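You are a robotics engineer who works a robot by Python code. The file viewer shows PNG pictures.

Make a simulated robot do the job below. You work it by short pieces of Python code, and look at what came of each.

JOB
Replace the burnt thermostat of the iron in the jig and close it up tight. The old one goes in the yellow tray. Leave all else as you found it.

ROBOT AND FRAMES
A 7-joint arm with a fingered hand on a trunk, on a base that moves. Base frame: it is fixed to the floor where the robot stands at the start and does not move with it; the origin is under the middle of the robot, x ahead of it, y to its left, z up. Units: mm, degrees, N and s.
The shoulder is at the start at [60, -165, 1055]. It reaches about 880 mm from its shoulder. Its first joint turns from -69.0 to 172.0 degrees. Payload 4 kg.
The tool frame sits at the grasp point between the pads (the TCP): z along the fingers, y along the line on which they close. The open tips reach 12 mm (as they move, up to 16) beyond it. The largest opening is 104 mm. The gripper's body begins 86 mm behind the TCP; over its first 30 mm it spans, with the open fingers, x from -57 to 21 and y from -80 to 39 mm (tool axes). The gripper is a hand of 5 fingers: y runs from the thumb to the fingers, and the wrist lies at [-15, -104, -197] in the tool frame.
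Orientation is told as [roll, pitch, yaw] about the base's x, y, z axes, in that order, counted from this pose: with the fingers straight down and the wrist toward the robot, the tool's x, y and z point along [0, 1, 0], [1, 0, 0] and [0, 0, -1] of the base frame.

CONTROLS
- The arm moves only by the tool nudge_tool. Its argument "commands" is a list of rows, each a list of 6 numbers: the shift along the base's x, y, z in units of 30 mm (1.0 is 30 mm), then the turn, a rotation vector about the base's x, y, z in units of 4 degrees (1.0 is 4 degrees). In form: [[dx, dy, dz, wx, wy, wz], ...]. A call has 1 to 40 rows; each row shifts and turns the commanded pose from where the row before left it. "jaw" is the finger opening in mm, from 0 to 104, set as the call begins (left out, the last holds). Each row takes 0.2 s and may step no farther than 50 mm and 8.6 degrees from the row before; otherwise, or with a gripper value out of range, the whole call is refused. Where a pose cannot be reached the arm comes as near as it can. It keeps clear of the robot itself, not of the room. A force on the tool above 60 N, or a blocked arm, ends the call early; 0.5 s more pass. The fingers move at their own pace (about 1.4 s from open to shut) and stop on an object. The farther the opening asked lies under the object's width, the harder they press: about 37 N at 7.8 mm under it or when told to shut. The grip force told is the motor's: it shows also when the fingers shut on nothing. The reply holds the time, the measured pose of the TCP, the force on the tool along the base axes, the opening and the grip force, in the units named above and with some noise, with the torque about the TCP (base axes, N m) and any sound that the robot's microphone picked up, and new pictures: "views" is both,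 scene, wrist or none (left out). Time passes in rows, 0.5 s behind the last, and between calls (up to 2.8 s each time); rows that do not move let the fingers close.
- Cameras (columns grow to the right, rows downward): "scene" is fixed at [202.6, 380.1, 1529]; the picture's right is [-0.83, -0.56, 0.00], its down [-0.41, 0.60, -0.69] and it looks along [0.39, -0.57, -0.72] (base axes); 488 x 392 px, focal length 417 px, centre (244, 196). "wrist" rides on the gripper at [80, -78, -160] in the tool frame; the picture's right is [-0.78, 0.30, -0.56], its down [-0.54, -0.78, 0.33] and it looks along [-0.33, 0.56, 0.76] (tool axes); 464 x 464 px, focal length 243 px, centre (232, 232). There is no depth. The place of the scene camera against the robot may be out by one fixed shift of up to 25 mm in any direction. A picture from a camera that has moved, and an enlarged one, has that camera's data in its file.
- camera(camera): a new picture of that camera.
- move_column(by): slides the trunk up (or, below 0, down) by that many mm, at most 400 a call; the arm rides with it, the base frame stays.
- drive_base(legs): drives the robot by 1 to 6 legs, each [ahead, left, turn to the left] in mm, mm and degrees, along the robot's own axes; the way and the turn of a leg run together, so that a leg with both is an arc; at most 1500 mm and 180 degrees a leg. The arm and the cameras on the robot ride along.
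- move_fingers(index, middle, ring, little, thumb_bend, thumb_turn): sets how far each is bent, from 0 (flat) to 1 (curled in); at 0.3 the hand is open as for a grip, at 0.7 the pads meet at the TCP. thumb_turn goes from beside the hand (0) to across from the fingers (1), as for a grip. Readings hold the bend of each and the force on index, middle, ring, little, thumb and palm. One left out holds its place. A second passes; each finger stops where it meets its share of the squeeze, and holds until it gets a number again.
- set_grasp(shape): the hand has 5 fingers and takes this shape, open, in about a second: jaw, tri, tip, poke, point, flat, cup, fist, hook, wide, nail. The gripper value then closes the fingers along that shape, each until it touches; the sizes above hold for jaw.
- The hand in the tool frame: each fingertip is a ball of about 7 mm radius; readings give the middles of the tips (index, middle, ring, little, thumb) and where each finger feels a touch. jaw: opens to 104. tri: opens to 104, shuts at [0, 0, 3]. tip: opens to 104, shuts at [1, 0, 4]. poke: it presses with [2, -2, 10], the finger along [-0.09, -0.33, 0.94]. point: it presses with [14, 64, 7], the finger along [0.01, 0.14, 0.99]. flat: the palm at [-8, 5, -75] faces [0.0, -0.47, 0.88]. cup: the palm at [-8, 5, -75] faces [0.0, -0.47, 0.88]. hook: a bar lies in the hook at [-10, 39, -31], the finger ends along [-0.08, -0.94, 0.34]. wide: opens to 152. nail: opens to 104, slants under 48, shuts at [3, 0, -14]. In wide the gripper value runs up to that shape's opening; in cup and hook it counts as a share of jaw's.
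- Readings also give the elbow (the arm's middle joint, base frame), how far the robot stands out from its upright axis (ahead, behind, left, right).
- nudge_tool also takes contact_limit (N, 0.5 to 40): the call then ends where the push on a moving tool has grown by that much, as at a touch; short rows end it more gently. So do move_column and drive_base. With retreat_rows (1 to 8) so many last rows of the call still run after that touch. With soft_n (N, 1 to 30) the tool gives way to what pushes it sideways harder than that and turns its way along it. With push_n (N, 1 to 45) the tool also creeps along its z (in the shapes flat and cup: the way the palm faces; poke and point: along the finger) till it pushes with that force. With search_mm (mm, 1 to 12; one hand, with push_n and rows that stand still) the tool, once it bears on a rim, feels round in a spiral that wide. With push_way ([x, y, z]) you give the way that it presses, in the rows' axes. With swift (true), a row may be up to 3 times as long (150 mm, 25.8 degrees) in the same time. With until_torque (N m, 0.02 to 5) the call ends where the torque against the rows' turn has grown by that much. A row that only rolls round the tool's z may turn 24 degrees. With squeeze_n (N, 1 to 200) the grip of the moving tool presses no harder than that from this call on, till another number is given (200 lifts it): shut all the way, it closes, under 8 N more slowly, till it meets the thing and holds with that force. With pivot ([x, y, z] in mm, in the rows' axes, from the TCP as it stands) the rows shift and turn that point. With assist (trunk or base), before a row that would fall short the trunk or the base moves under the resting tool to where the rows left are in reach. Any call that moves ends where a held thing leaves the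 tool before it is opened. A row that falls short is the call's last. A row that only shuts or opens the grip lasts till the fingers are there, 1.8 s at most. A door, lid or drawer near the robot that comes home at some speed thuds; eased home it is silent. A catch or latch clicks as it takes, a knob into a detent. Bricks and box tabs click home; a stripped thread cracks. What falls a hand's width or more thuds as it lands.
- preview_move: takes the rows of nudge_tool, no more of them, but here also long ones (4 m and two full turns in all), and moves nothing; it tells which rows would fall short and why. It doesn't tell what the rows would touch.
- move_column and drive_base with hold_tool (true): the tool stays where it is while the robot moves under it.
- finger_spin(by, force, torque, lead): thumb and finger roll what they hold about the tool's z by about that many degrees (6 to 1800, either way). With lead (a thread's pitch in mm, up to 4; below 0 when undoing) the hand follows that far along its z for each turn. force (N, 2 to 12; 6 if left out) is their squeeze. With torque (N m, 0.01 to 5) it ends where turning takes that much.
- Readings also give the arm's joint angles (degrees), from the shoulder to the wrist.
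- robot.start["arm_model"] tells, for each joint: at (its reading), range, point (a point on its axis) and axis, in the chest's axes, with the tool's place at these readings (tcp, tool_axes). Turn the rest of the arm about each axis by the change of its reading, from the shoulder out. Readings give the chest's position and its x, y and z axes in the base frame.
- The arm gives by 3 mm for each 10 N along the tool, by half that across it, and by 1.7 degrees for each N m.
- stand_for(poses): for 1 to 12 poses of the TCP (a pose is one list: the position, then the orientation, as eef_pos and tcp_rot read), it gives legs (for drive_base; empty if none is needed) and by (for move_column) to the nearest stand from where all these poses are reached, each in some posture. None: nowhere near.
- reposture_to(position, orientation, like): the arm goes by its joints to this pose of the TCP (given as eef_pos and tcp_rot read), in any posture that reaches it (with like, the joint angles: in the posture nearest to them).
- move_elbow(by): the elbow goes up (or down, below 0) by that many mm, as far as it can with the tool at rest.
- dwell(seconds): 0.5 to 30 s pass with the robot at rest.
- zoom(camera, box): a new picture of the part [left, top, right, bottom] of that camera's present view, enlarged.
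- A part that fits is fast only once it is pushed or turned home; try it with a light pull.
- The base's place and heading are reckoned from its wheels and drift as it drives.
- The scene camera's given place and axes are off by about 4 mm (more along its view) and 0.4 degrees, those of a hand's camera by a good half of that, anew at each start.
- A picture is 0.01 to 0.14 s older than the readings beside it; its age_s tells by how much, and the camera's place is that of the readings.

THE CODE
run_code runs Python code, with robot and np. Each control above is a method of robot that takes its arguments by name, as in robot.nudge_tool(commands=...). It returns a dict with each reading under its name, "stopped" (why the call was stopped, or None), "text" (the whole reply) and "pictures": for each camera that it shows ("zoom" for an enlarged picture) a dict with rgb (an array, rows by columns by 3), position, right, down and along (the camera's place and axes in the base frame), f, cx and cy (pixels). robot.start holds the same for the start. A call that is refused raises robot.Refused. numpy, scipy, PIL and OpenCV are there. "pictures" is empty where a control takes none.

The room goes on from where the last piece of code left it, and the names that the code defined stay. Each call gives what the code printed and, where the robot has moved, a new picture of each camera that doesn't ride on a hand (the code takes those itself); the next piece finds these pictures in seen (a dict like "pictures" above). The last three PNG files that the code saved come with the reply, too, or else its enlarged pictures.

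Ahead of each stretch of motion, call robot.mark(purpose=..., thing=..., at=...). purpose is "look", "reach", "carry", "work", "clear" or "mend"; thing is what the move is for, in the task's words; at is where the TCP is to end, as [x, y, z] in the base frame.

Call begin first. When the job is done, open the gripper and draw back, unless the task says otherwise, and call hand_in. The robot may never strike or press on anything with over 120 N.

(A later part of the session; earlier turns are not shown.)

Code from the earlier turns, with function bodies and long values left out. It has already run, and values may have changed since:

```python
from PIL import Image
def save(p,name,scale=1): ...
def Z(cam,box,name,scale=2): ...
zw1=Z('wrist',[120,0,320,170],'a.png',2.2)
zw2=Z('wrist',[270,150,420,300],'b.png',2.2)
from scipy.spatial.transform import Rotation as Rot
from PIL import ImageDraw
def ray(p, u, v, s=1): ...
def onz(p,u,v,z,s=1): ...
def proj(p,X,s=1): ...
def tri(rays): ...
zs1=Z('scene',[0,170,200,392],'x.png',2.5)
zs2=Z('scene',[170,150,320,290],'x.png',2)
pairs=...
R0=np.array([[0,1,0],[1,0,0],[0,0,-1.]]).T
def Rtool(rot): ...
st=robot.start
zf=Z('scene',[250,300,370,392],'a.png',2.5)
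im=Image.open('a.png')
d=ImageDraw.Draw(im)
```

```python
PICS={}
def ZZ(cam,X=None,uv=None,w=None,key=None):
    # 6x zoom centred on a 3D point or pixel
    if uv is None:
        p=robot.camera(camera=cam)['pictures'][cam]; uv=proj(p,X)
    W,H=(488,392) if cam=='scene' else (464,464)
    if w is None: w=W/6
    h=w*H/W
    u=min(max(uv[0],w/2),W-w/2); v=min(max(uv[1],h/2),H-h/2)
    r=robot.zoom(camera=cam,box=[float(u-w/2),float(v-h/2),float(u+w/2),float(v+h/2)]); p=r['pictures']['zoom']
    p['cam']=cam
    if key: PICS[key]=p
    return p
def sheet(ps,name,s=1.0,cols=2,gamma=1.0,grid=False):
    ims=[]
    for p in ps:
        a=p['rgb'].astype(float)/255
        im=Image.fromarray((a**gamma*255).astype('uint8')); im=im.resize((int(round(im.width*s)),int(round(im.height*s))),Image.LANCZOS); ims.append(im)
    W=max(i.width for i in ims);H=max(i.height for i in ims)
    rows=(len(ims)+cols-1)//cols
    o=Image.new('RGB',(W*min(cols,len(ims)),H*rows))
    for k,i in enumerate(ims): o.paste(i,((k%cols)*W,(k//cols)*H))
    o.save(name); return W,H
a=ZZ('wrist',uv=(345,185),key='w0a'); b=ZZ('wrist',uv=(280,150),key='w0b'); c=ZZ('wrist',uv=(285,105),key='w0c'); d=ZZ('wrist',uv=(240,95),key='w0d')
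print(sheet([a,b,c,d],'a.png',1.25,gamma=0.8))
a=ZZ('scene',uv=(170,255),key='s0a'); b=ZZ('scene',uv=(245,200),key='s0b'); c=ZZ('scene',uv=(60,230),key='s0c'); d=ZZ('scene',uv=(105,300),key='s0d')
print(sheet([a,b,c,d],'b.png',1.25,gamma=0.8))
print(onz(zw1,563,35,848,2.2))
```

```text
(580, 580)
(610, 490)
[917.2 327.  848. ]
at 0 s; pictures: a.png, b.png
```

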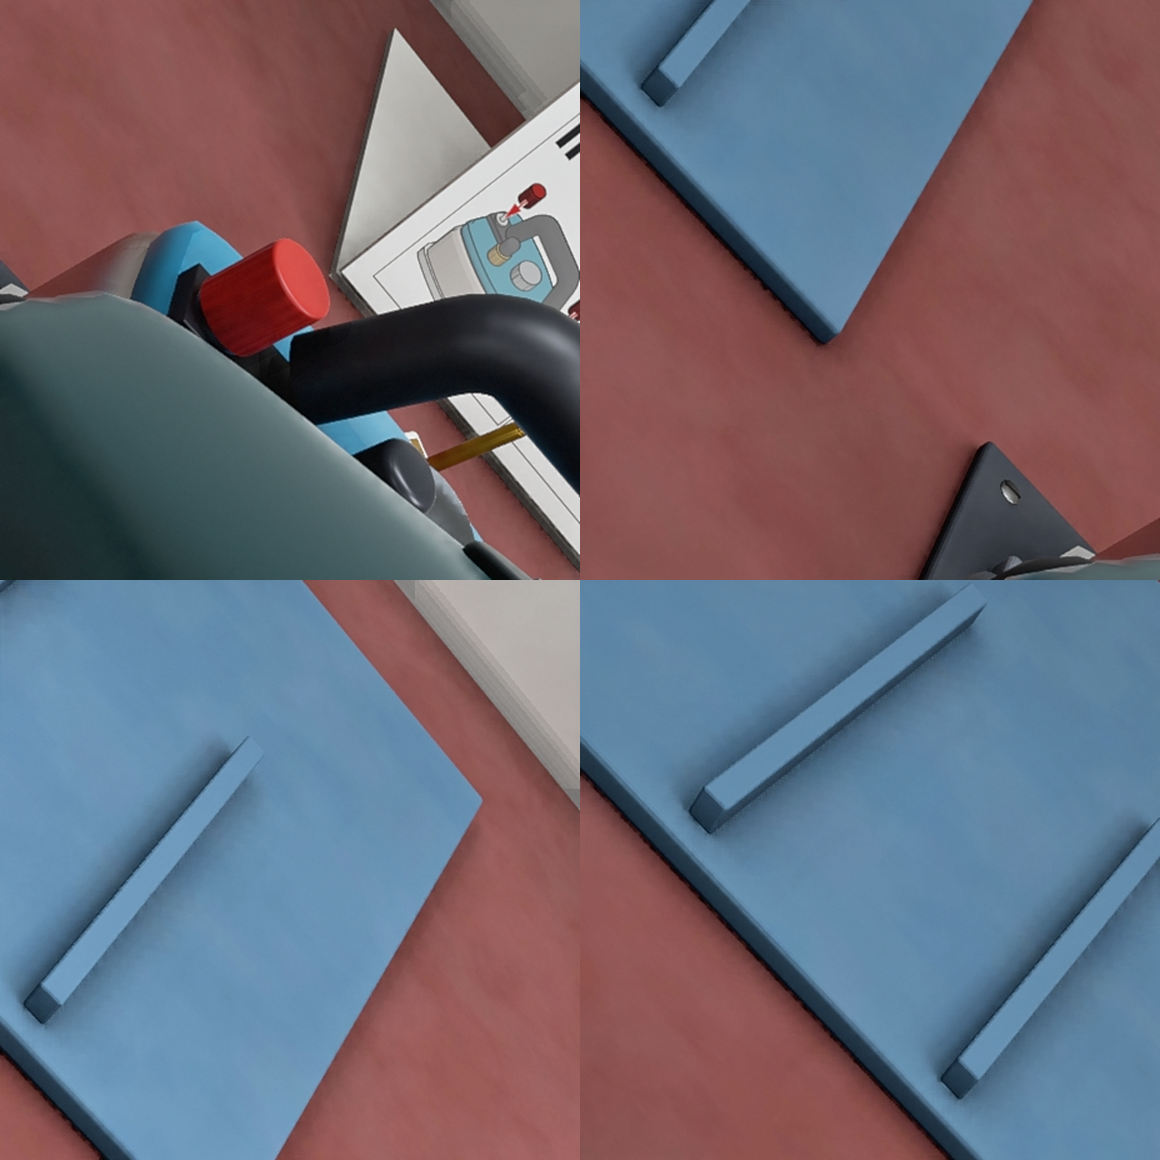

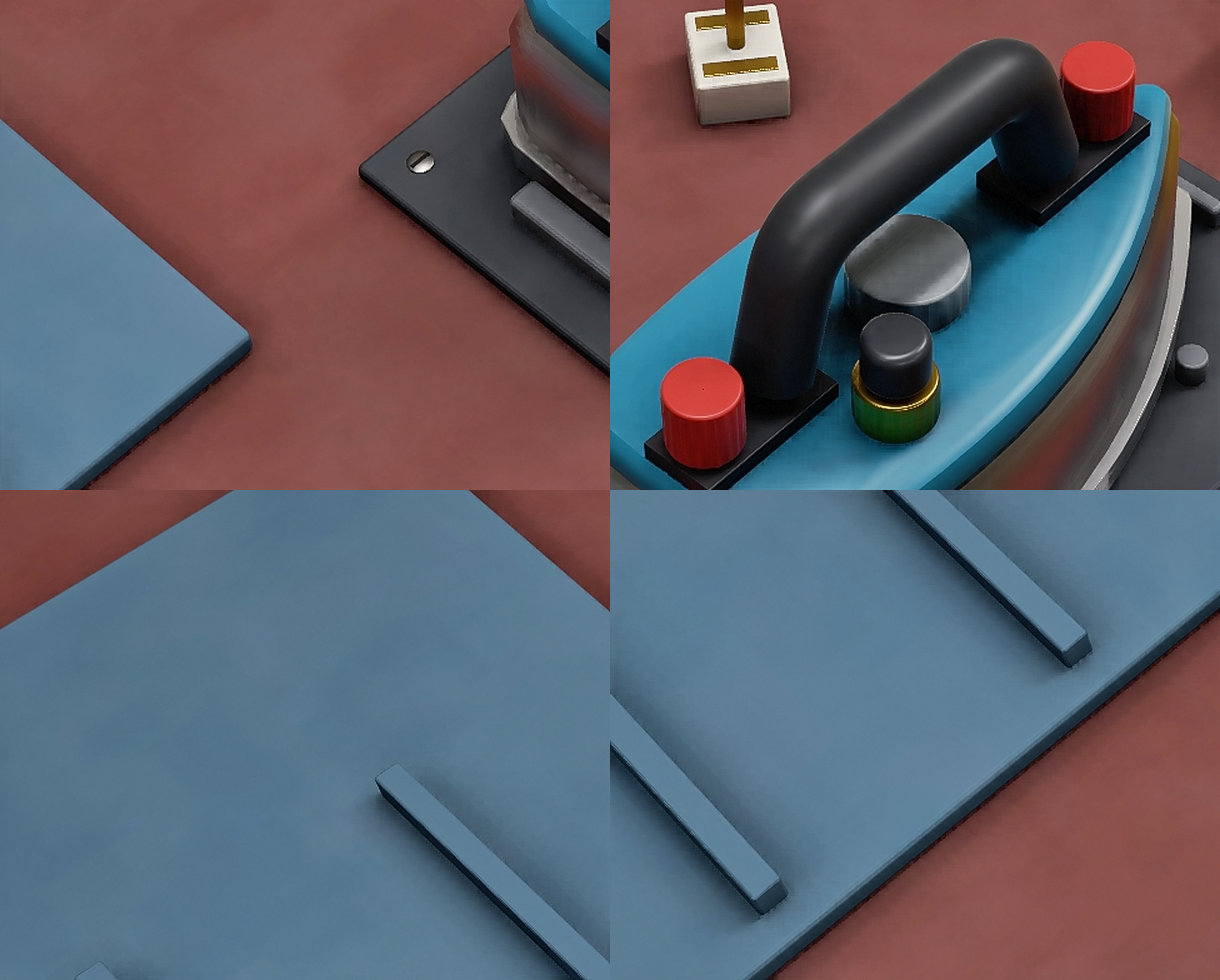

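```python
from scipy.optimize import least_squares
OBS=[]  # (name, pic, u, v, sigma_px_in_pic)
def ob(name,p,u,v,s=1,ox=0,oy=0,sig=1.5):
    if isinstance(p,str): p=PICS[p]
    OBS.append((name,p,(u-ox)/s,(v-oy)/s,sig))
for p,c in((zs1,'scene'),(zs2,'scene'),(zw1,'wrist'),(zw2,'wrist'),(zf,'scene')): p['cam']=c
s=1.25
ob('nutR','w0a',302,282,s); ob('matN','w0b',838,336,s,580); ob('r1n','w0b',665,76,s,580); ob('scrA','w0b',1010,491,s,580)
ob('matF','w0c',483,799,s,0,580); ob('r1f','w0c',255,746,s,0,580); ob('r2n','w0d',714,798,s,580,580); ob('r2f','w0d',979,594,s,580,580)
ob('matN','s0a',251,339,s); ob('scrA','s0a',420,161,s); ob('nutR','s0b',702,388,s,610); ob('r1f','s0c',387,772,s,0,490)
ob('r1n','s0d',1075,641,s,610,490); ob('r2n','s0d',769,887,s,610,490)
ob('matF',zs1,304,73,2.5,sig=1);ob('r2f',zs1,136,402,2.5,sig=1)
ob('r3n',zs1,87,899,2.5,sig=1);ob('r3n',zw1,236,146,2.2,sig=1);ob('r4n',zs1,22,950,2.5,sig=1);ob('r4n',zw1,176,82,2.2,sig=1)
ob('idx0',zf,168,595,2.5,sig=8)
FIX={'idx0':(np.array([332.2,156.8,945.]),1.0)}
SAMEZ=[('matN','matF'),('r1n','r1f'),('r1n','r2n'),('r2n','r2f'),('r3n','r4n')]
CAL={'scene':np.zeros(6),'wrist':np.zeros(6)}
def corr(p,cal=None):
    cal=CAL if cal is None else cal
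    c=cal[p['cam']]; A=np.stack([p['right'],p['down'],p['along']],1).astype(float)
    U,_,Vt=np.linalg.svd(A);A=U@Vt
    q=dict(p); q['position']=np.array(p['position'])+A@c[:3]
    B=A@Rot.from_rotvec(np.radians(c[3:])).as_matrix()
    q['right'],q['down'],q['along']=B.T
    return q
PTS={}
def BA(verbose=True):
    names=sorted({o[0] for o in OBS}); names=[n for n in names if n in FIX or sum(o[0]==n for o in OBS)>1]
    x0=[CAL['scene'],CAL['wrist']]
    for n in names:
        x0.append(FIX[n][0] if n in FIX else PTS[n] if n in PTS else tri([ray(corr(o[1]),o[2],o[3]) for o in OBS if o[0]==n])[0])
    x0=np.concatenate(x0); ix={n:12+3*i for i,n in enumerate(names)}
    use=[o for o in OBS if o[0] in ix]
    def f(x):
        cal={'scene':x[:6],'wrist':x[6:12]}; r=[]; cc={}
        for n,p,u,v,sg in use:
            if id(p) not in cc: cc[id(p)]=corr(p,cal)
            X=x[ix[n]:ix[n]+3]
            if p['cam']=='wrist': sg=np.hypot(sg,p['f']*np.hypot(0.0012,0.25/np.linalg.norm(X-p['position'])))
            r+=list((proj(cc[id(p)],X)-[u,v])/sg)
        r+=list(x[:3]/14)+list(x[3:6]/0.3)+list(x[6:9]/2)+list(x[9:12]/0.2)
        for n,(X,sg) in FIX.items():
            if n in ix: r+=list((x[ix[n]:ix[n]+3]-X)/sg)
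        for a,b in SAMEZ:
            if a in ix and b in ix: r.append((x[ix[a]+2]-x[ix[b]+2])/0.4)
        return np.array(r)
    res=least_squares(f,x0,loss='soft_l1',f_scale=2); x=res.x
    CAL['scene']=x[:6].copy();CAL['wrist']=x[6:12].copy()
    sd=np.sqrt(np.diag(np.linalg.inv(res.jac.T@res.jac)))
    for n in names: PTS[n]=x[ix[n]:ix[n]+3].copy()
    if verbose:
        print('scene',np.round(x[:6],2).tolist(),np.round(sd[:6],2).tolist());print('wrist',np.round(x[6:12],2).tolist(),np.round(sd[6:12],2).tolist())
        r=f(x)
        for n in names: print(n,PTS[n],'sd',sd[ix[n]:ix[n]+3],'res',[round(float(np.hypot(*r[2*i:2*i+2])),1) for i,o in enumerate(use) if o[0]==n])
BA()
for P in ([525,-5,935,0,0,-7.5],[505,-160,935,0,0,-7.5],[640,-170,870,0,0,-7.5],[660,200,870,0,0,-7.5],[760,200,870,0,0,-7.5],[490,200,870,0,0,-7.5],[520,400,870,0,0,-7.5],[680,400,870,0,0,-7.5],[470,-330,880,0,0,-7.5],[680,0,860,0,0,-7.5]):
    print(P,robot.stand_for(poses=[P])['text'][:200].replace('\n',' | '))
```

```text
scene [-13.71, -6.75, 8.21, 0.03, -0.01, 0.16] [3.98, 5.71, 9.83, 0.27, 0.26, 0.24]
wrist [0.11, 0.4, -0.23, -0.0, -0.01, -0.06] [1.76, 1.87, 1.95, 0.16, 0.17, 0.18]
idx0 [332.2 156.9 945. ] sd [1. 1. 1.] res [0.2]
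matF [956.1  33.1 831. ] sd [18.9  6.1  8.1] res [0.3, 0.2]
matN [617.8  80.4 830.9] sd [10.1  4.5  8.1] res [1.0, 0.6]
nutR [552.4 -18.2 925.7] sd [8.2 6.6 5.6] res [0.0, 0.0]
r1f [827.7 130.8 839.6] sd [15.4  3.7  7.7] res [0.2, 0.1]
r1n [640.  156.8 839.6] sd [10.5  3.   7.7] res [0.8, 0.4]
r2f [841.2 219.4 839.6] sd [15.7  2.7  7.7] res [0.4, 0.4]
r2n [652.2 245.4 839.6] sd [10.9  2.2  7.7] res [0.4, 0.2]
r3n [667.6 368.6 840.9] sd [11.4  4.1  7.7] res [0.4, 0.4]
r4n [671.2 393.2 840.9] sd [11.5  4.6  7.7] res [0.1, 0.1]
scrA [619.    9.6 829.9] sd [10.1  6.1  8.1] res [0.5, 0.3]
[525, -5, 935, 0, 0, -7.5] legs: [] | by: 0.0
[505, -160, 935, 0, 0, -7.5] legs: [] | by: 0.0
[640, -170, 870, 0, 0, -7.5] legs: [] | by: 0.0
[660, 200, 870, 0, 0, -7.5] legs: [[75.0, 75.0, 0.0]] | by: 0.0
[760, 200, 870, 0, 0, -7.5] legs: [[150.0, 75.0, 0.0]] | by: 0.0
[490, 200, 870, 0, 0, -7.5] legs: [] | by: 0.0
[520, 400, 870, 0, 0, -7.5] legs: [[75.0, 150.0, 0.0]] | by: 0.0
[680, 400, 870, 0, 0, -7.5] legs: [[150.0, 225.0, 0.0]] | by: 0.0
[470, -330, 880, 0, 0, -7.5] legs: [] | by: 0.0
[680, 0, 860, 0, 0, -7.5] legs: [[0.0, 75.0, 0.0]] | by: 0.0
at 0 s; pictures: scene
```

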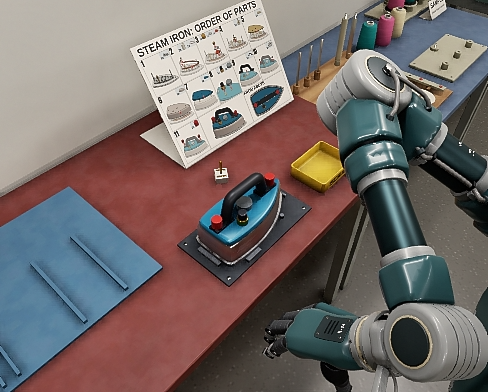

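```python
def pv(P,rot=[0,0,-7.5],cur=None,rc=None):
    cur=np.array(st['eef_pos']) if cur is None else cur
    d=(np.array(P)-cur)/30
    w=Rot.from_euler('xyz',rot,degrees=True).as_rotvec(degrees=True)/4
    r=robot.preview_move(commands=[list(map(float,np.r_[d,w]))]); return r['text']
for P in ([680,0,860],[660,200,870],[760,200,870],[550,-20,925],[670,-180,850]):
    print(P,pv(P)[:600]);print()
am=st['arm_model']
AX=np.array(am['axis']);PT=np.array(am['point']);Q0=np.array(am['at']);RNG=np.array(am['range'])
T0=np.array(am['tcp']);TA=np.array(am['tool_axes']).T
def fk(q):
    R=np.eye(3);t=np.zeros(3);pts=[]
    for i in range(7):
        pts.append(R@PT[i]+t)
        Ri=Rot.from_rotvec(AX[i]/np.linalg.norm(AX[i])*np.radians(q[i]-Q0[i])).as_matrix()
        t=R@(PT[i]-Ri@PT[i])+t;R=R@Ri
    return R@T0+t,R@TA,np.array(pts)
def ik(P,rot,chest,q0=Q0,hd=0):
    Rc=Rot.from_euler('z',hd,degrees=True).as_matrix()
    Pt=Rc.T@(np.array(P)-chest);Rt=Rc.T@Rtool(rot); mid=RNG.mean(1);hw=(RNG[:,1]-RNG[:,0])/2
    def f(q):
        p,R,_=fk(q);return np.r_[p-Pt,Rot.from_matrix(R@Rt.T).as_rotvec(degrees=True)*3,((q-mid)/hw)**3*0.5]
    r=least_squares(f,np.clip(q0,RNG[:,0]+.1,RNG[:,1]-.1),bounds=(RNG[:,0],RNG[:,1]))
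    return r.x,np.linalg.norm(r.fun[:6]),fk(r.x)[2]@Rc.T+chest
for ch in ([2,0,1056],[122,150,1056],[122,150,1150]):
    print(ch)
    for P in ([680,0,860],[680,200,860],[790,190,860],[550,-20,925],[530,-170,925],[670,-180,850],[490,-340,860],[500,200,850],[690,380,860]):
        q,e,pts=ik(P,[0,0,-7.5],np.array(ch));print(P,q,round(e,1),'elbow',pts[3])
```

```text
[680, 0, 860] every row is in reach
fingertips at the last pose, as now bent (base frame): [[737.0, 0.0, 857.0], [735.0, -17.0, 856.0], [733.0, -34.0, 860.0], [729.0, -49.0, 879.0], [620.0, 9.0, 858.0]]

[660, 200, 870] every row is in reach
fingertips at the last pose, as now bent (base frame): [[717.0, 200.0, 867.0], [715.0, 183.0, 866.0], [713.0, 166.0, 870.0], [709.0, 151.0, 889.0], [600.0, 209.0, 868.0]]

[760, 200, 870] would fall short: row 1 (row 1: joint 2 at its end (1 is at the shoulder); short by 44.0 mm and 1.0 degrees; no clear posture reaches the last pose from here; it does with the base 100.0 mm ahead and 0.0 to the left; it does with the tool turned by [18.0, -24.0, 0.0] degrees about the base axes; with assist the robot looks for a place from which the rows are in reach)
fingertips at the last pose, as now bent (base frame): [[817.0, 200.0, 867.0], [815.0, 183.0, 866.0], [813.0, 166.0, 870.0], [809.0, 151.0, 889.0], [700.0, 209.0, 868.0]]

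[550, -20, 925] every row is in reach
fingertips at the last pose, as now bent (base frame): [[607.0, -20.0, 922.0], [605.0, -37.0, 921.0], [603.0, -54.0, 925.0], [599.0, -69.0, 944.0], [490.0, -11.0, 923.0]]

[670, -180, 850] every row is in reach
fingertips at the last pose, as now bent (base frame): [[727.0, -180.0, 847.0], [725.0, -197.0, 846.0], [723.0, -214.0, 850.0], [719.0, -229.0, 869.0], [610.0, -171.0, 848.0]]

[2, 0, 1056]
[680, 0, 860] [  98.1   19.  -102.7   77.6 -115.9   68.4 -106. ] 0.0 elbow [ 385.1 -256.7 1098.6]
[680, 200, 860] [  94.1  -15.   -99.5   42.4 -114.3   71.4 -108.7] 0.0 elbow [ 382.7  -57.5 1076.4]
[790, 190, 860] [  88.5  -23.   -90.2   12.2 -119.8   53.7 -127.9] 37.8 elbow [ 365.   -13.3 1048.3]
[550, -20, 925] [ 111.2   31.  -103.7  109.1 -110.9   79.   -91.3] 0.0 elbow [ 342.7 -322.8 1161.3]
[530, -170, 925] [ 104.8   57.7  -95.5  118.9 -114.4   79.2 -108.8] 0.0 elbow [ 252.4 -441.3 1105.3]
[670, -180, 850] [  94.2   43.8  -97.9   87.5 -118.1   63.5 -120.4] 0.0 elbow [ 318.6 -385.6 1072.9]
[490, -340, 860] [  69.3   85.1  -68.2  119.1 -116.8   64.8 -133.4] 0.0 elbow [ 107.1 -501.8 1046.5]
[500, 200, 850] [ 104.5   -6.1 -105.9   90.3 -111.7   82.1  -72.2] 0.0 elbow [ 386.5 -109.4 1135.7]
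[690, 380, 860] [  86.7  -23.   -90.    39.4 -131.3   57.2 -100.7] 83.4 elbow [ 364.7  -13.3 1039.1]
[122, 150, 1056]
[680, 0, 860] [  96.1   52.3  -97.4  113.7 -123.2   74.2 -105.1] 0.0 elbow [ 402.8 -271.3 1077.7]
[680, 200, 860] [ 104.6   18.4 -107.   101.6 -116.6   76.7  -83.3] 0.0 elbow [ 499.5 -103.5 1133.7]
[790, 190, 860] [  98.6   13.9 -103.4   76.3 -115.5   69.8 -102.5] 0.0 elbow [ 511.5  -77.5 1102.3]
[550, -20, 925] [ 107.    66.6  -93.4  138.4 -112.6   86.1 -100.3] 0.0 elbow [ 326.8 -318.7 1100.2]
[530, -170, 925] [  23.   110.7  -19.4  133.5 -102.1   55.2 -126.4] 0.0 elbow [ 152.6 -335.  1168.4]
[670, -180, 850] [  82.6   75.3  -83.1  108.3 -117.7   63.1 -133.4] 0.0 elbow [ 285.  -338.4 1045.3]
[490, -340, 860] [  57.4  115.8  -69.6  115.7  -89.9   39.5 -166.4] 0.0 elbow [  73.  -328.8 1132.6]
[500, 200, 850] [ 116.3   12.3 -112.6  132.6 -112.    83.   -49.8] 0.0 elbow [ 484.4  -69.1 1198.9]
[690, 380, 860] [  99.7  -11.5 -102.5   69.9 -113.3   79.9  -86.7] 0.0 elbow [ 505.2   72.2 1108.1]
[122, 150, 1150]
[680, 0, 860] [  82.4   51.2  -97.1  111.4 -136.2   69.  -100.9] 0.0 elbow [ 406.  -267.3 1117.8]
[680, 200, 860] [  93.    17.3 -109.6   99.3 -128.7   74.4  -79.1] 0.0 elbow [ 510.1  -97.7 1161.1]
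[790, 190, 860] [  89.1   12.8 -105.4   73.9 -124.5   64.8  -98.2] 0.0 elbow [ 515.7  -71.1 1139.9]
[550, -20, 925] [  85.8   67.2  -92.1  139.6 -132.3   82.   -96.4] 0.0 elbow [ 329.8 -320.3 1138.7]
[530, -170, 925] [  12.7  105.5  -27.5  134.7 -124.7   48.1 -114. ] 0.0 elbow [ 179.  -344.7 1234.2]
[670, -180, 850] [  69.4   73.3  -83.4  105.5 -128.4   52.9 -127.3] 0.0 elbow [ 290.2 -334.5 1111.4]
[490, -340, 860] [   8.7  117.8  -54.3  113.3 -120.6    6.5 -127.8] 0.0 elbow [ 169.3 -323.  1294.3]
[500, 200, 850] [ 101.     9.4 -120.5  129.3 -128.8   85.9  -44.5] 0.0 elbow [ 513.8  -53.4 1205.4]
[690, 380, 860] [  87.9  -12.3 -104.7   67.3 -124.3   77.   -83.9] 0.0 elbow [ 507.6   76.8 1133.3]
at 0 s; pictures: scene
```

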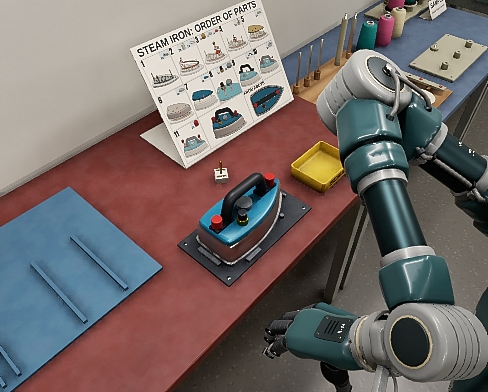

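```python
LAST={}
def rep(r,keys=('eef_pos','tcp_rot','force','wrist_torque','finger_gap','grip_force','finger forces')):
    LAST['r']=r
    print('t',r.get('time'),'stopped:',r.get('stopped'),*[f"{k}={r.get(k)}" for k in keys])
    known=('time','eef_pos','tcp_rot','force:','wrist_torque','finger_gap','grip_force','shape','bend','finger forces','fingertips','joint angles','elbow','trunk travel','robot x','stands out','chest')
    for l in r['text'].split('\n'):
        if l.strip() and not l.startswith(known): print('   >',l)
    return r
robot.mark(purpose='reach',thing='rear cap nut of the iron',at=[385,220,949])
r=rep(robot.drive_base(legs=[[110,70,0]]))
print(r['text'])
r=rep(robot.set_grasp(shape='tip'))
print(r['text'])
S1=robot.camera(camera='scene')['pictures']['scene']; print(S1['position'],S1['along'])
W1=robot.camera(camera='wrist')['pictures']['wrist']; save(W1,'a.png',2)
```

```text
t 1.8 stopped: None eef_pos=[383.2, 222.7, 949.3] tcp_rot=[-0.1, 0.2, 0.2] force=[0.0, -0.5, -0.1] wrist_torque=[-0.02, -0.01, -0.01] finger_gap=103.9 grip_force=0.0 finger forces=[0.0, 0.0, 0.0, 0.0, 0.1, 0.0]
time: 1.8
eef_pos: [383.2, 222.7, 949.3]
tcp_rot: [-0.1, 0.2, 0.2]
force: [0.0, -0.5, -0.1]
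wrist_torque: [-0.02, -0.01, -0.01]
finger_gap: 103.9
grip_force: 0.0
shape: jaw
bend: [0.3, 0.3, 0.3, 0.3, 0.3, 0.97]
finger forces: [0.0, 0.0, 0.0, 0.0, 0.1, 0.0]
fingertips: [[6.3, 57.7, 3.6], [-10.7, 59.0, 4.2], [-28.0, 58.9, -0.2], [-42.9, 56.6, -18.8], [0.2, -59.1, 2.1]]
joint angles: [116.8, -5.5, -83.6, 126.6, -93.8, 101.9, -48.9]
elbow: [464.3, -41.5, 1204.7]
trunk travel left (down, up): [-550.0, 360.0]
robot x, y, heading: [107.6, 75.3, 0.1]
stands out: [443.0, 240.0, 240.0, 240.0]
chest position: [111.5, 70.5, 1054.7]
chest axes: [[1.0, 0.0022, -0.0021], [-0.0022, 1.0, 0.0003], [0.0021, -0.0003, 1.0]]
t 2.7 stopped: None eef_pos=[383.1, 222.9, 949.5] tcp_rot=[-0.1, 0.1, 0.2] force=[-0.3, 0.3, 0.1] wrist_torque=[0.02, -0.02, 0.0] finger_gap=98.8 grip_force=0.1 finger forces=[0.1, 0.0, 0.0, 0.0, 0.0, 0.0]
time: 2.7
eef_pos: [383.1, 222.9, 949.5]
tcp_rot: [-0.1, 0.1, 0.2]
force: [-0.3, 0.3, 0.1]
wrist_torque: [0.02, -0.02, 0.0]
finger_gap: 98.8
grip_force: 0.1
shape: tip
bend: [0.31, 0.9, 0.93, 0.92, 0.33, 0.97]
finger forces: [0.1, 0.0, 0.0, 0.0, 0.0, 0.0]
fingertips: [[0.3, 57.8, 3.1], [-8.7, -4.4, -43.0], [-25.0, -7.6, -52.2], [-36.1, -9.7, -56.2], [0.2, -59.1, 2.1]]
joint angles: [116.9, -5.5, -83.5, 126.7, -93.8, 101.9, -48.8]
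elbow: [469.7, -36.5, 1207.0]
trunk travel left (down, up): [-550.0, 360.0]
robot x, y, heading: [108.0, 75.5, 0.1]
stands out: [442.0, 240.0, 240.0, 240.0]
chest position: [111.7, 70.6, 1054.7]
chest axes: [[1.0, 0.0022, -0.0019], [-0.0022, 1.0, 0.0004], [0.0019, -0.0004, 1.0]]
[ 202.6  380.1 1529. ] [ 0.4 -0.6 -0.7]
at 3 s; pictures: scene, a.png
```

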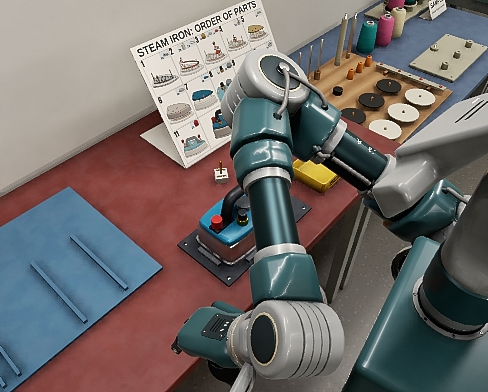

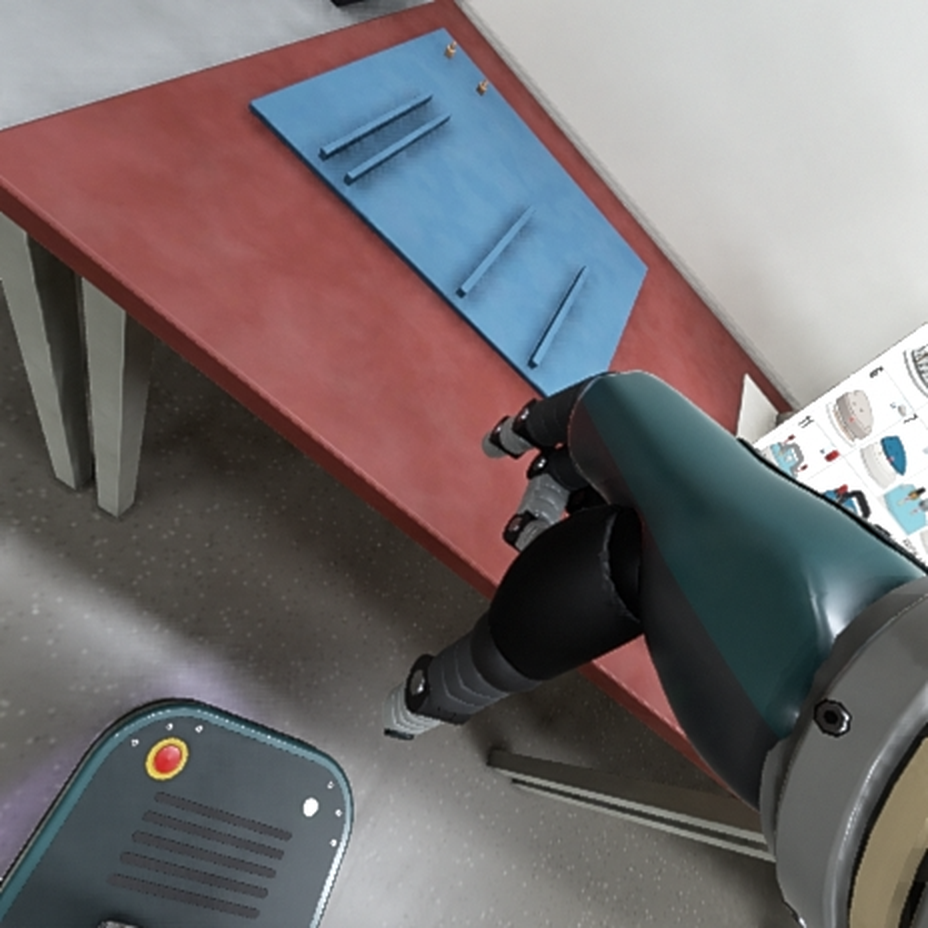

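```python
a=ZZ('wrist',uv=(265,245),key='w1a'); b=ZZ('wrist',uv=(290,160),key='w1b'); c=ZZ('wrist',uv=(245,125),key='w1c'); d=ZZ('wrist',uv=(190,70),key='w1d')
print(sheet([a,b,c,d],'a.png',1.25,gamma=0.8))
a=ZZ('scene',uv=(205,340),key='s1a')
print(sheet([a],'b.png',2,gamma=0.7))
r1=LAST['r']
def totool(r,X): return Rtool(r['tcp_rot']).T@(np.array(X)-np.array(r['eef_pos']))
def fromtool(r,x): return Rtool(r['tcp_rot'])@np.array(x,float)+np.array(r['eef_pos'])
for t in r1['fingertips']: print(proj(PICS['w1a'],fromtool(r1,t),1.25),proj(corr(PICS['s1a']),fromtool(r1,t),2))
```

```text
(580, 580)
(976, 784)
[126.6 123.7] [159.  508.2]
[327.1 531.8] [602.  571.5]
[532.6 635. ] [710.3 429.8]
[655.8 710.2] [783.7 342.6]
[-227.5 1137.6] [ 976.3 1080.8]
at 3 s; pictures: a.png, b.png
```

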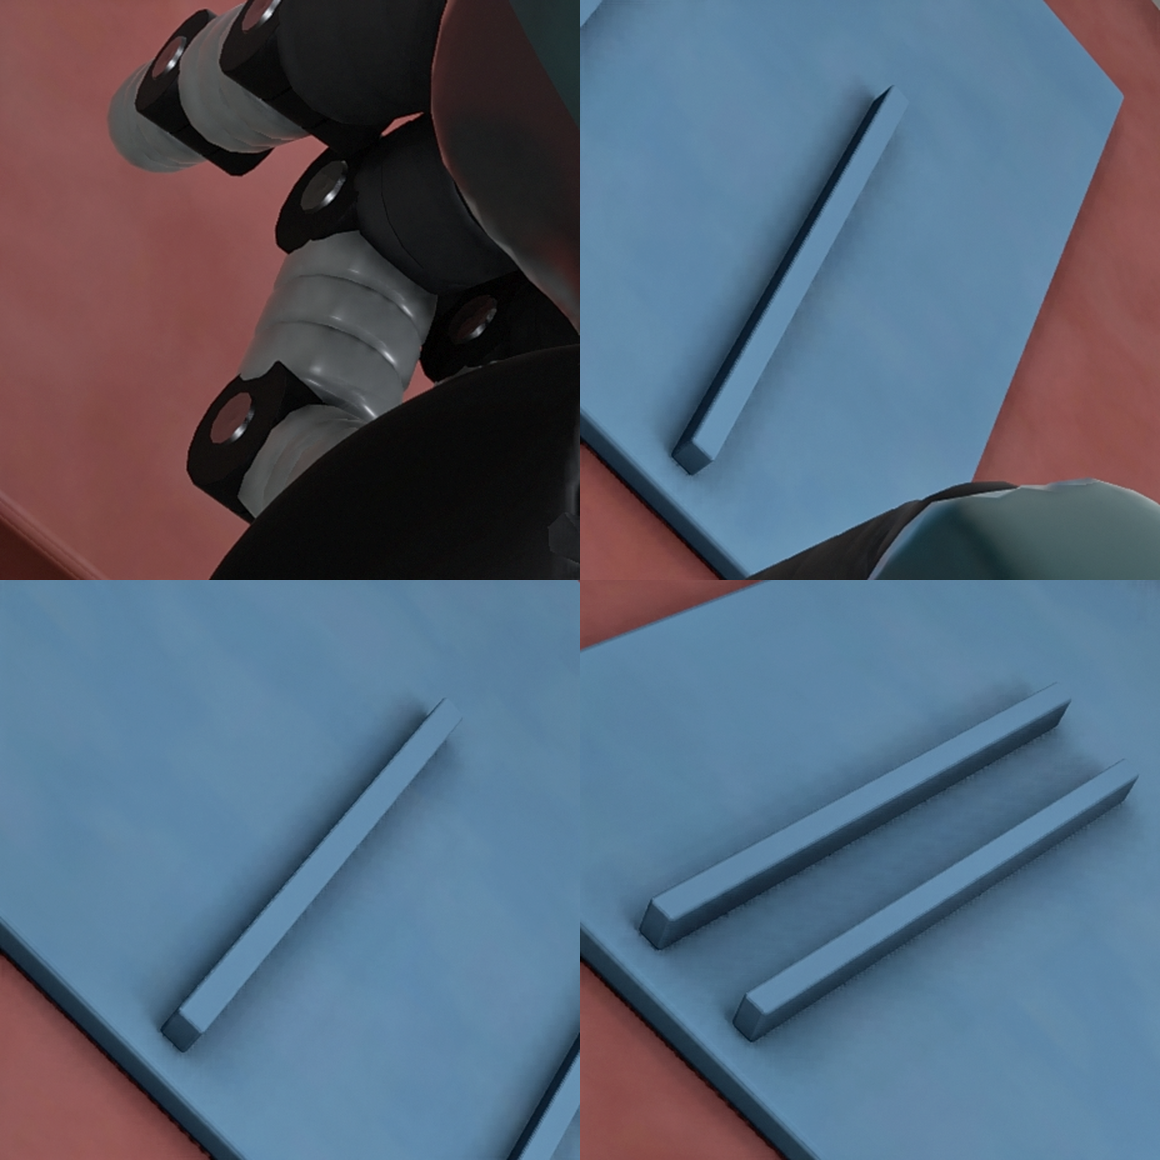

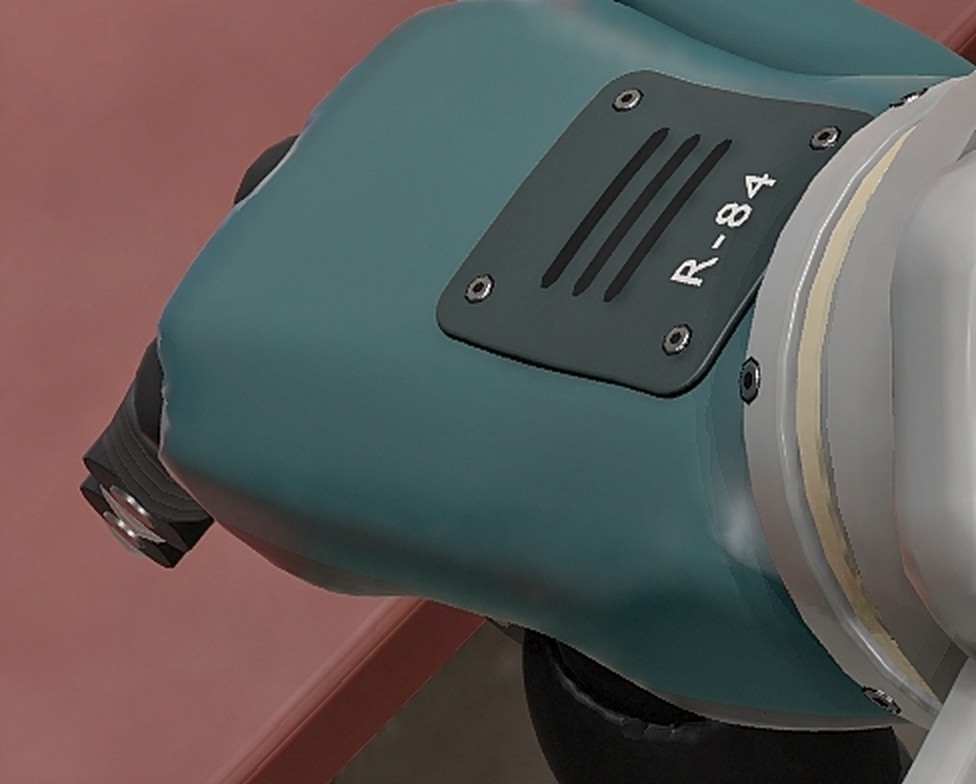

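```python
s=1.25
ob('r1n','w1b',701,452,s,580); ob('r1f','w1b',900,93,s,580); ob('matF','w1b',1124,96,s,580)
ob('r2n','w1c',192,1026,s,0,580); ob('r2f','w1c',454,706,s,0,580)
ob('r3n','w1d',757,1002,s,580,580); ob('r4n','w1d',663,909,s,580,580)
BA()
def raytool(r,p,u,v,s=1):
    o,d=ray(corr(p),u,v,s); R=Rtool(r['tcp_rot']); return R.T@(o-np.array(r['eef_pos'])),R.T@d
for n,(u,v,x) in {'mPIP':(327,184,-2),'mDIP':(232,418,-2),'rPIP':(475,320,-19),'iPIP':(262,8,12),'iDIP':(170,55,10),'itip':(160,120,0.3)}.items():
    o,d=raytool(r1,PICS['w1a'],u,v,1.25); print(n,o+d*(x-o[0])/d[0])
sb=corr(PICS['s0b']); zN=PTS['nutR'][2]
nR=onz(sb,702-610,388,zN,1.25); nF=onz(sb,1098-610,67,zN,1.25); print(nR,nF,np.linalg.norm(nF-nR),np.degrees(np.arctan2(*(nF-nR)[[1,0]])))
ax=(nF-nR)/np.linalg.norm(nF-nR); lat=np.cross([0,0,1],ax)
def onplane(p,u,v,P0,n,s=1):
    o,d=ray(p,u,v,s); return o+d*((P0-o)@n)/(d@n)
for n,(u,v) in {'leg_base':(778,372),'leg_mid':(785,300),'bend1':(812,222),'bar':(900,150),'bend2':(1003,82),'legF':(1038,155),'dialtop':(908,258),'nutRbot':(705,436)}.items():
    X=onplane(sb,u-610,v,nR,lat,1.25); print(n,X,'s',round((X-nR)@ax,1),'dz',round(X[2]-zN,1))
print('px/mm',sb['f']*1.25/((nR-sb['position'])@sb['along']))
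```

```text
scene [-11.26, -4.6, 16.12, 0.0, 0.03, 0.6] [3.73, 3.62, 3.03, 0.26, 0.25, 0.26]
wrist [-0.04, 0.02, -0.26, -0.05, 0.06, 0.4] [1.7, 1.73, 1.95, 0.16, 0.17, 0.18]
idx0 [332.2 156.8 945. ] sd [1. 1. 1.] res [0.1]
matF [945.8  31.1 835.9] sd [4.4 3.4 3.2] res [0.6, 0.4, 0.6]
matN [612.   80.6 835.8] sd [2.5 2.5 3.2] res [1.0, 0.5]
nutR [547.  -16.6 928.1] sd [2.6 2.6 2.9] res [0.2, 0.1]
r1f [819.  128.8 845.1] sd [3.2 2.7 2.9] res [0.4, 0.1, 0.5]
r1n [633.9 155.8 845.1] sd [2.4 2.3 2.9] res [1.3, 0.7, 0.3]
r2f [833.2 215.9 845.1] sd [3.4 2.6 2.9] res [0.4, 0.2, 0.5]
r2n [646.7 242.6 845.1] sd [2.5 2.1 2.9] res [1.1, 0.1, 1.0]
r3n [662.3 363.5 848. ] sd [3.1 2.1 3. ] res [0.7, 1.2, 1.4]
r4n [665.9 387.5 848. ] sd [3.1 2.1 3. ] res [0.4, 1.4, 1.3]
scrA [613.3  10.5 833.7] sd [2.8 2.8 3.4] res [0.6, 0.3]
mPIP [ -2.   30.7 -39.7]
mDIP [ -2.    5.4 -34.3]
rPIP [-19.   23.3 -44.7]
iPIP [ 12.   42.2 -42. ]
iDIP [ 10.   48.  -22.3]
itip [ 0.3 53.6 -5.9]
[547.1 -16.6 928.1] [ 524.7 -169.9  928.1] 154.98195103131772 -98.27953624653621
leg_base [543.2 -42.9 911.2] s 26.6 dz -16.9
leg_mid [542.7 -46.7 935.7] s 30.5 dz 7.5
bend1 [541.1 -57.4 955.7] s 41.3 dz 27.6
bar [536.4 -89.9 956.6] s 74.1 dz 28.4
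bend2 [ 530.6 -129.8  951.6] s 114.5 dz 23.4
legF [ 528.3 -145.3  912.6] s 130.1 dz -15.5
dialtop [536.  -92.5 914. ] s 76.7 dz -14.1
nutRbot [547.1 -16.2 909.7] s -0.3 dz -18.4
px/mm 4.00888757842393
at 3 s; pictures: none, as the robot has not moved
```

```python
CH=np.array([111.6,70.5,1054.7])
rng=np.random.default_rng(0)
for dz in (0,150,300):
    for yaw in (15,60,100,140,172,-150,-110):
        best=None
        for k in range(5):
            q0=Q0 if k==0 else RNG[:,0]+rng.random(7)*(RNG[:,1]-RNG[:,0])
            q,e,pts=ik([547,-17,925],[0,0,yaw],CH+[0,0,dz],q0)
            m=np.min(np.minimum(q-RNG[:,0],RNG[:,1]-q))
            sc=e*10-min(m,20)+0.01*np.abs(q-Q0).sum()
            if best is None or sc<best[0]: best=(sc,q,e,m,pts[3])
        print(dz,yaw,best[1],round(best[2],1),round(best[3]),best[4])
```

```text
0 15 [ 104.8   56.8  -91.6  134.9 -110.1   75.9 -113. ] 0.0 9 [ 365.8 -367.6 1106.7]
0 60 [  79.8   59.6  -64.5  125.5  -90.    70.5 -172. ] 8.6 0 [ 356.  -378.1 1030.4]
0 100 [ 83.1  53.7 -69.5 108.9 117.  -78.8 -44.4] 0.0 35 [ 385.2 -357.1 1036.3]
0 140 [-55.4 143.6  51.8  95.8 -25.5  79.   76.7] 0.0 3 [ 409.5 -282.9 1205.9]
0 172 [ 111.7   32.5 -110.    90.4  -39.1  100.3   62.2] 0.0 15 [ 447.9 -260.8 1158.6]
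0 -150 [ 120.4   21.8 -121.    92.2  -44.1  105.4   27.8] 0.0 10 [ 452.5 -204.2 1209.3]
0 -110 [ 127.5   17.2 -124.3  102.9  -58.3  102.1   -2.8] 0.0 13 [ 437.8 -178.6 1247. ]
150 15 [  74.8   56.6  -91.5  134.2 -140.5   70.8 -109.4] 0.0 10 [ 366.5 -366.8 1151.2]
150 60 [ 54.5  59.8 -64.4 123.4  73.3 -57.4  -1.3] 0.0 21 [ 326.6 -378.9 1103.7]
150 100 [ 61.2  53.1 -67.8 108.3 102.4 -69.9 -52.9] 0.0 36 [ 365.3 -354.9 1106.4]
150 140 [ 83.7  43.1 -95.3  95.2 -57.9  81.1  86.7] 0.0 34 [ 429.7 -311.9 1174.7]
150 172 [  86.1   33.9  -98.5   89.8  119.9  -96.2 -117. ] 0.0 19 [ 461.9 -267.4 1182.4]
150 -150 [ 100.    22.5 -118.4   91.6  -60.3   96.9   31.5] 0.0 18 [ 487.1 -208.  1251.7]
150 -110 [ 105.7   17.3 -123.9  102.3  -75.1   95.8    6.5] 0.0 19 [ 489.8 -179.2 1283.7]
300 15 [  45.2   51.4  -84.1  119.8 -163.6   60.9 -111.8] 0.0 0 [ 332.7 -347.6 1196.4]
300 60 [   6.5   27.7  -19.1  110.1 -130.4   74.   146.4] 0.0 26 [ 223.1 -246.4 1054.9]
300 100 [ 51.4  48.3 -77.6  95.8 -82.3  56.4 113.5] 0.0 48 [ 360.8 -335.  1208.5]
300 140 [ 64.2  37.5 -91.2  82.7 -70.4  75.8  77.2] 0.0 39 [ 423.4 -285.3 1232.3]
300 172 [  72.3   28.1 -103.4   77.   -69.4   86.4   53.2] 0.0 29 [ 462.8 -237.2 1257. ]
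300 -150 [  78.3   19.6 -114.1   79.   -77.1   92.7   28.7] 0.0 22 [ 487.6 -191.2 1281. ]
300 -110 [  82.    16.  -121.1   89.8  -93.7   93.7    7.2] 0.0 21 [ 496.6 -171.2 1299.2]
at 3 s; pictures: none, as the robot has not moved
```

```python
YAW={'y':0.0}
def cur():
    r=LAST['r']; rot=np.array(r['tcp_rot'],float)
    rot[2]+=360*round((YAW['y']-rot[2])/360); YAW['y']=rot[2]
    return np.r_[r['eef_pos'],rot]
def plan(wps,step=36,astep=7.5,rad=35,start=None,ramp=2.5):
    P=[cur() if start is None else np.array(start,float)]
    for w in wps:
        w=np.array(w,float)
        if len(w)==3: w=np.r_[w,P[-1][3:]]
        elif len(w)==4: w=np.r_[w[:3],0,0,w[3]]
        P.append(w)
    pts=[P[0]]
    for i in range(1,len(P)-1):
        a,b,c=P[i-1:i+2]; la=max(np.linalg.norm((b-a)[:3]),1e-6); lc=max(np.linalg.norm((c-b)[:3]),1e-6)
        rr=rad[i-1] if hasattr(rad,'__len__') else rad
        p0=b+(a-b)*min(rr/la,0.5); p2=b+(c-b)*min(rr/lc,0.5)
        for t in np.linspace(0,1,12): pts.append((1-t)**2*p0+2*t*(1-t)*b+t*t*p2)
    pts.append(P[-1]); pts=np.array(pts)
    d=np.diff(pts,axis=0); L=np.r_[0,np.cumsum(np.maximum(np.linalg.norm(d[:,:3],axis=1)/step,np.linalg.norm(d[:,3:],axis=1)/astep)+1e-9)]
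    n=max(1,int(np.ceil(L[-1])))
    while True:
        k=np.arange(n)+0.5; v=np.minimum(1,np.minimum(k+0.3,n-k+0.3)/ramp)
        if v.sum()>=L[-1]: break
        n+=1
    sarr=np.r_[0,np.cumsum(v)]/v.sum()*L[-1]
    Q=np.stack([np.interp(sarr,L,pts[:,j]) for j in range(6)],1)
    rows=[]
    for a,b in zip(Q[:-1],Q[1:]):
        w=(Rot.from_euler('xyz',b[3:],degrees=True)*Rot.from_euler('xyz',a[3:],degrees=True).inv()).as_rotvec(degrees=True)
        rows.append([float(x) for x in np.r_[(b-a)[:3]/30,w/4]])
    return rows,Q
def go(wps,step=36,astep=7.5,rad=35,still=0,check=True,ramp=2.5,start=None,**kw):
    rows,Q=plan(wps,step,astep,rad,ramp=ramp,start=start)
    rows+= [[0.]*6]*still
    assert len(rows)<=40,len(rows)
    if check:
        t=robot.preview_move(commands=rows)['text']
        if not t.startswith('every row'): raise RuntimeError(t)
    r=robot.nudge_tool(commands=rows,**kw)
    YAW['y']=Q[-1][5]
    return rep(r)
def rel(d,n=1,still=0,w=(0,0,0),**kw):
    rows=[[float(x) for x in np.r_[np.array(d)/30/n,np.array(w)/4/n]]]*n+[[0.]*6]*still
    return rep(robot.nudge_tool(commands=rows,**kw))
def W(key=None):
    p=robot.camera(camera='wrist')['pictures']['wrist'];p['cam']='wrist'
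    if key:PICS[key]=p
    return p
def S(key=None):
    p=robot.camera(camera='scene')['pictures']['scene'];p['cam']='scene'
    if key:PICS[key]=p
    return p
def ZX(cam,X,w=None,key=None):
    p=W() if cam=='wrist' else S()
    return ZZ(cam,uv=proj(corr(p),X),w=w,key=key)
robot.mark(purpose='reach',thing='front cap nut',at=[524.7,-170,925])
r=go([[440,90,1005,-2],[520,-150,1005,-8.3],[524.7,-170,975,-8.3]],jaw=42)
print(r['fingertips'],r['joint angles'])
save(W('w2'),'a.png',2)
a=ZX('wrist',nF,key='w2a');b=ZX('wrist',nR,key='w2b');c=ZX('wrist',PTS['scrA'],key='w2c');d=ZX('wrist',[480,35,834],key='w2d')
sheet([a,b,c,d],'b.png',1.25,gamma=0.8)
sheet([ZX('scene',[525,-170,950],key='s2a')],'c.png',2,gamma=0.8)
```

```text
t 6.7 stopped: None eef_pos=[524.2, -171.2, 974.1] tcp_rot=[0.2, 0.1, -8.4] force=[-0.4, -1.3, -0.3] wrist_torque=[0.01, 0.02, 0.01] finger_gap=39.9 grip_force=0.0 finger forces=[0.0, 0.0, 0.0, 0.1, 0.0, 0.0]
   > joints allow a turn about the tool's z of: [300.0, -40.0]
[[0.6, 27.9, 4.4], [-9.8, -4.4, -47.2], [-24.6, -7.0, -55.2], [-35.7, -7.6, -62.3], [0.5, -29.6, 2.6]] [112.1, 79.6, -86.7, 136.4, -102.6, 88.6, -115.8]
at 7 s; pictures: scene, a.png, b.png, c.png
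```

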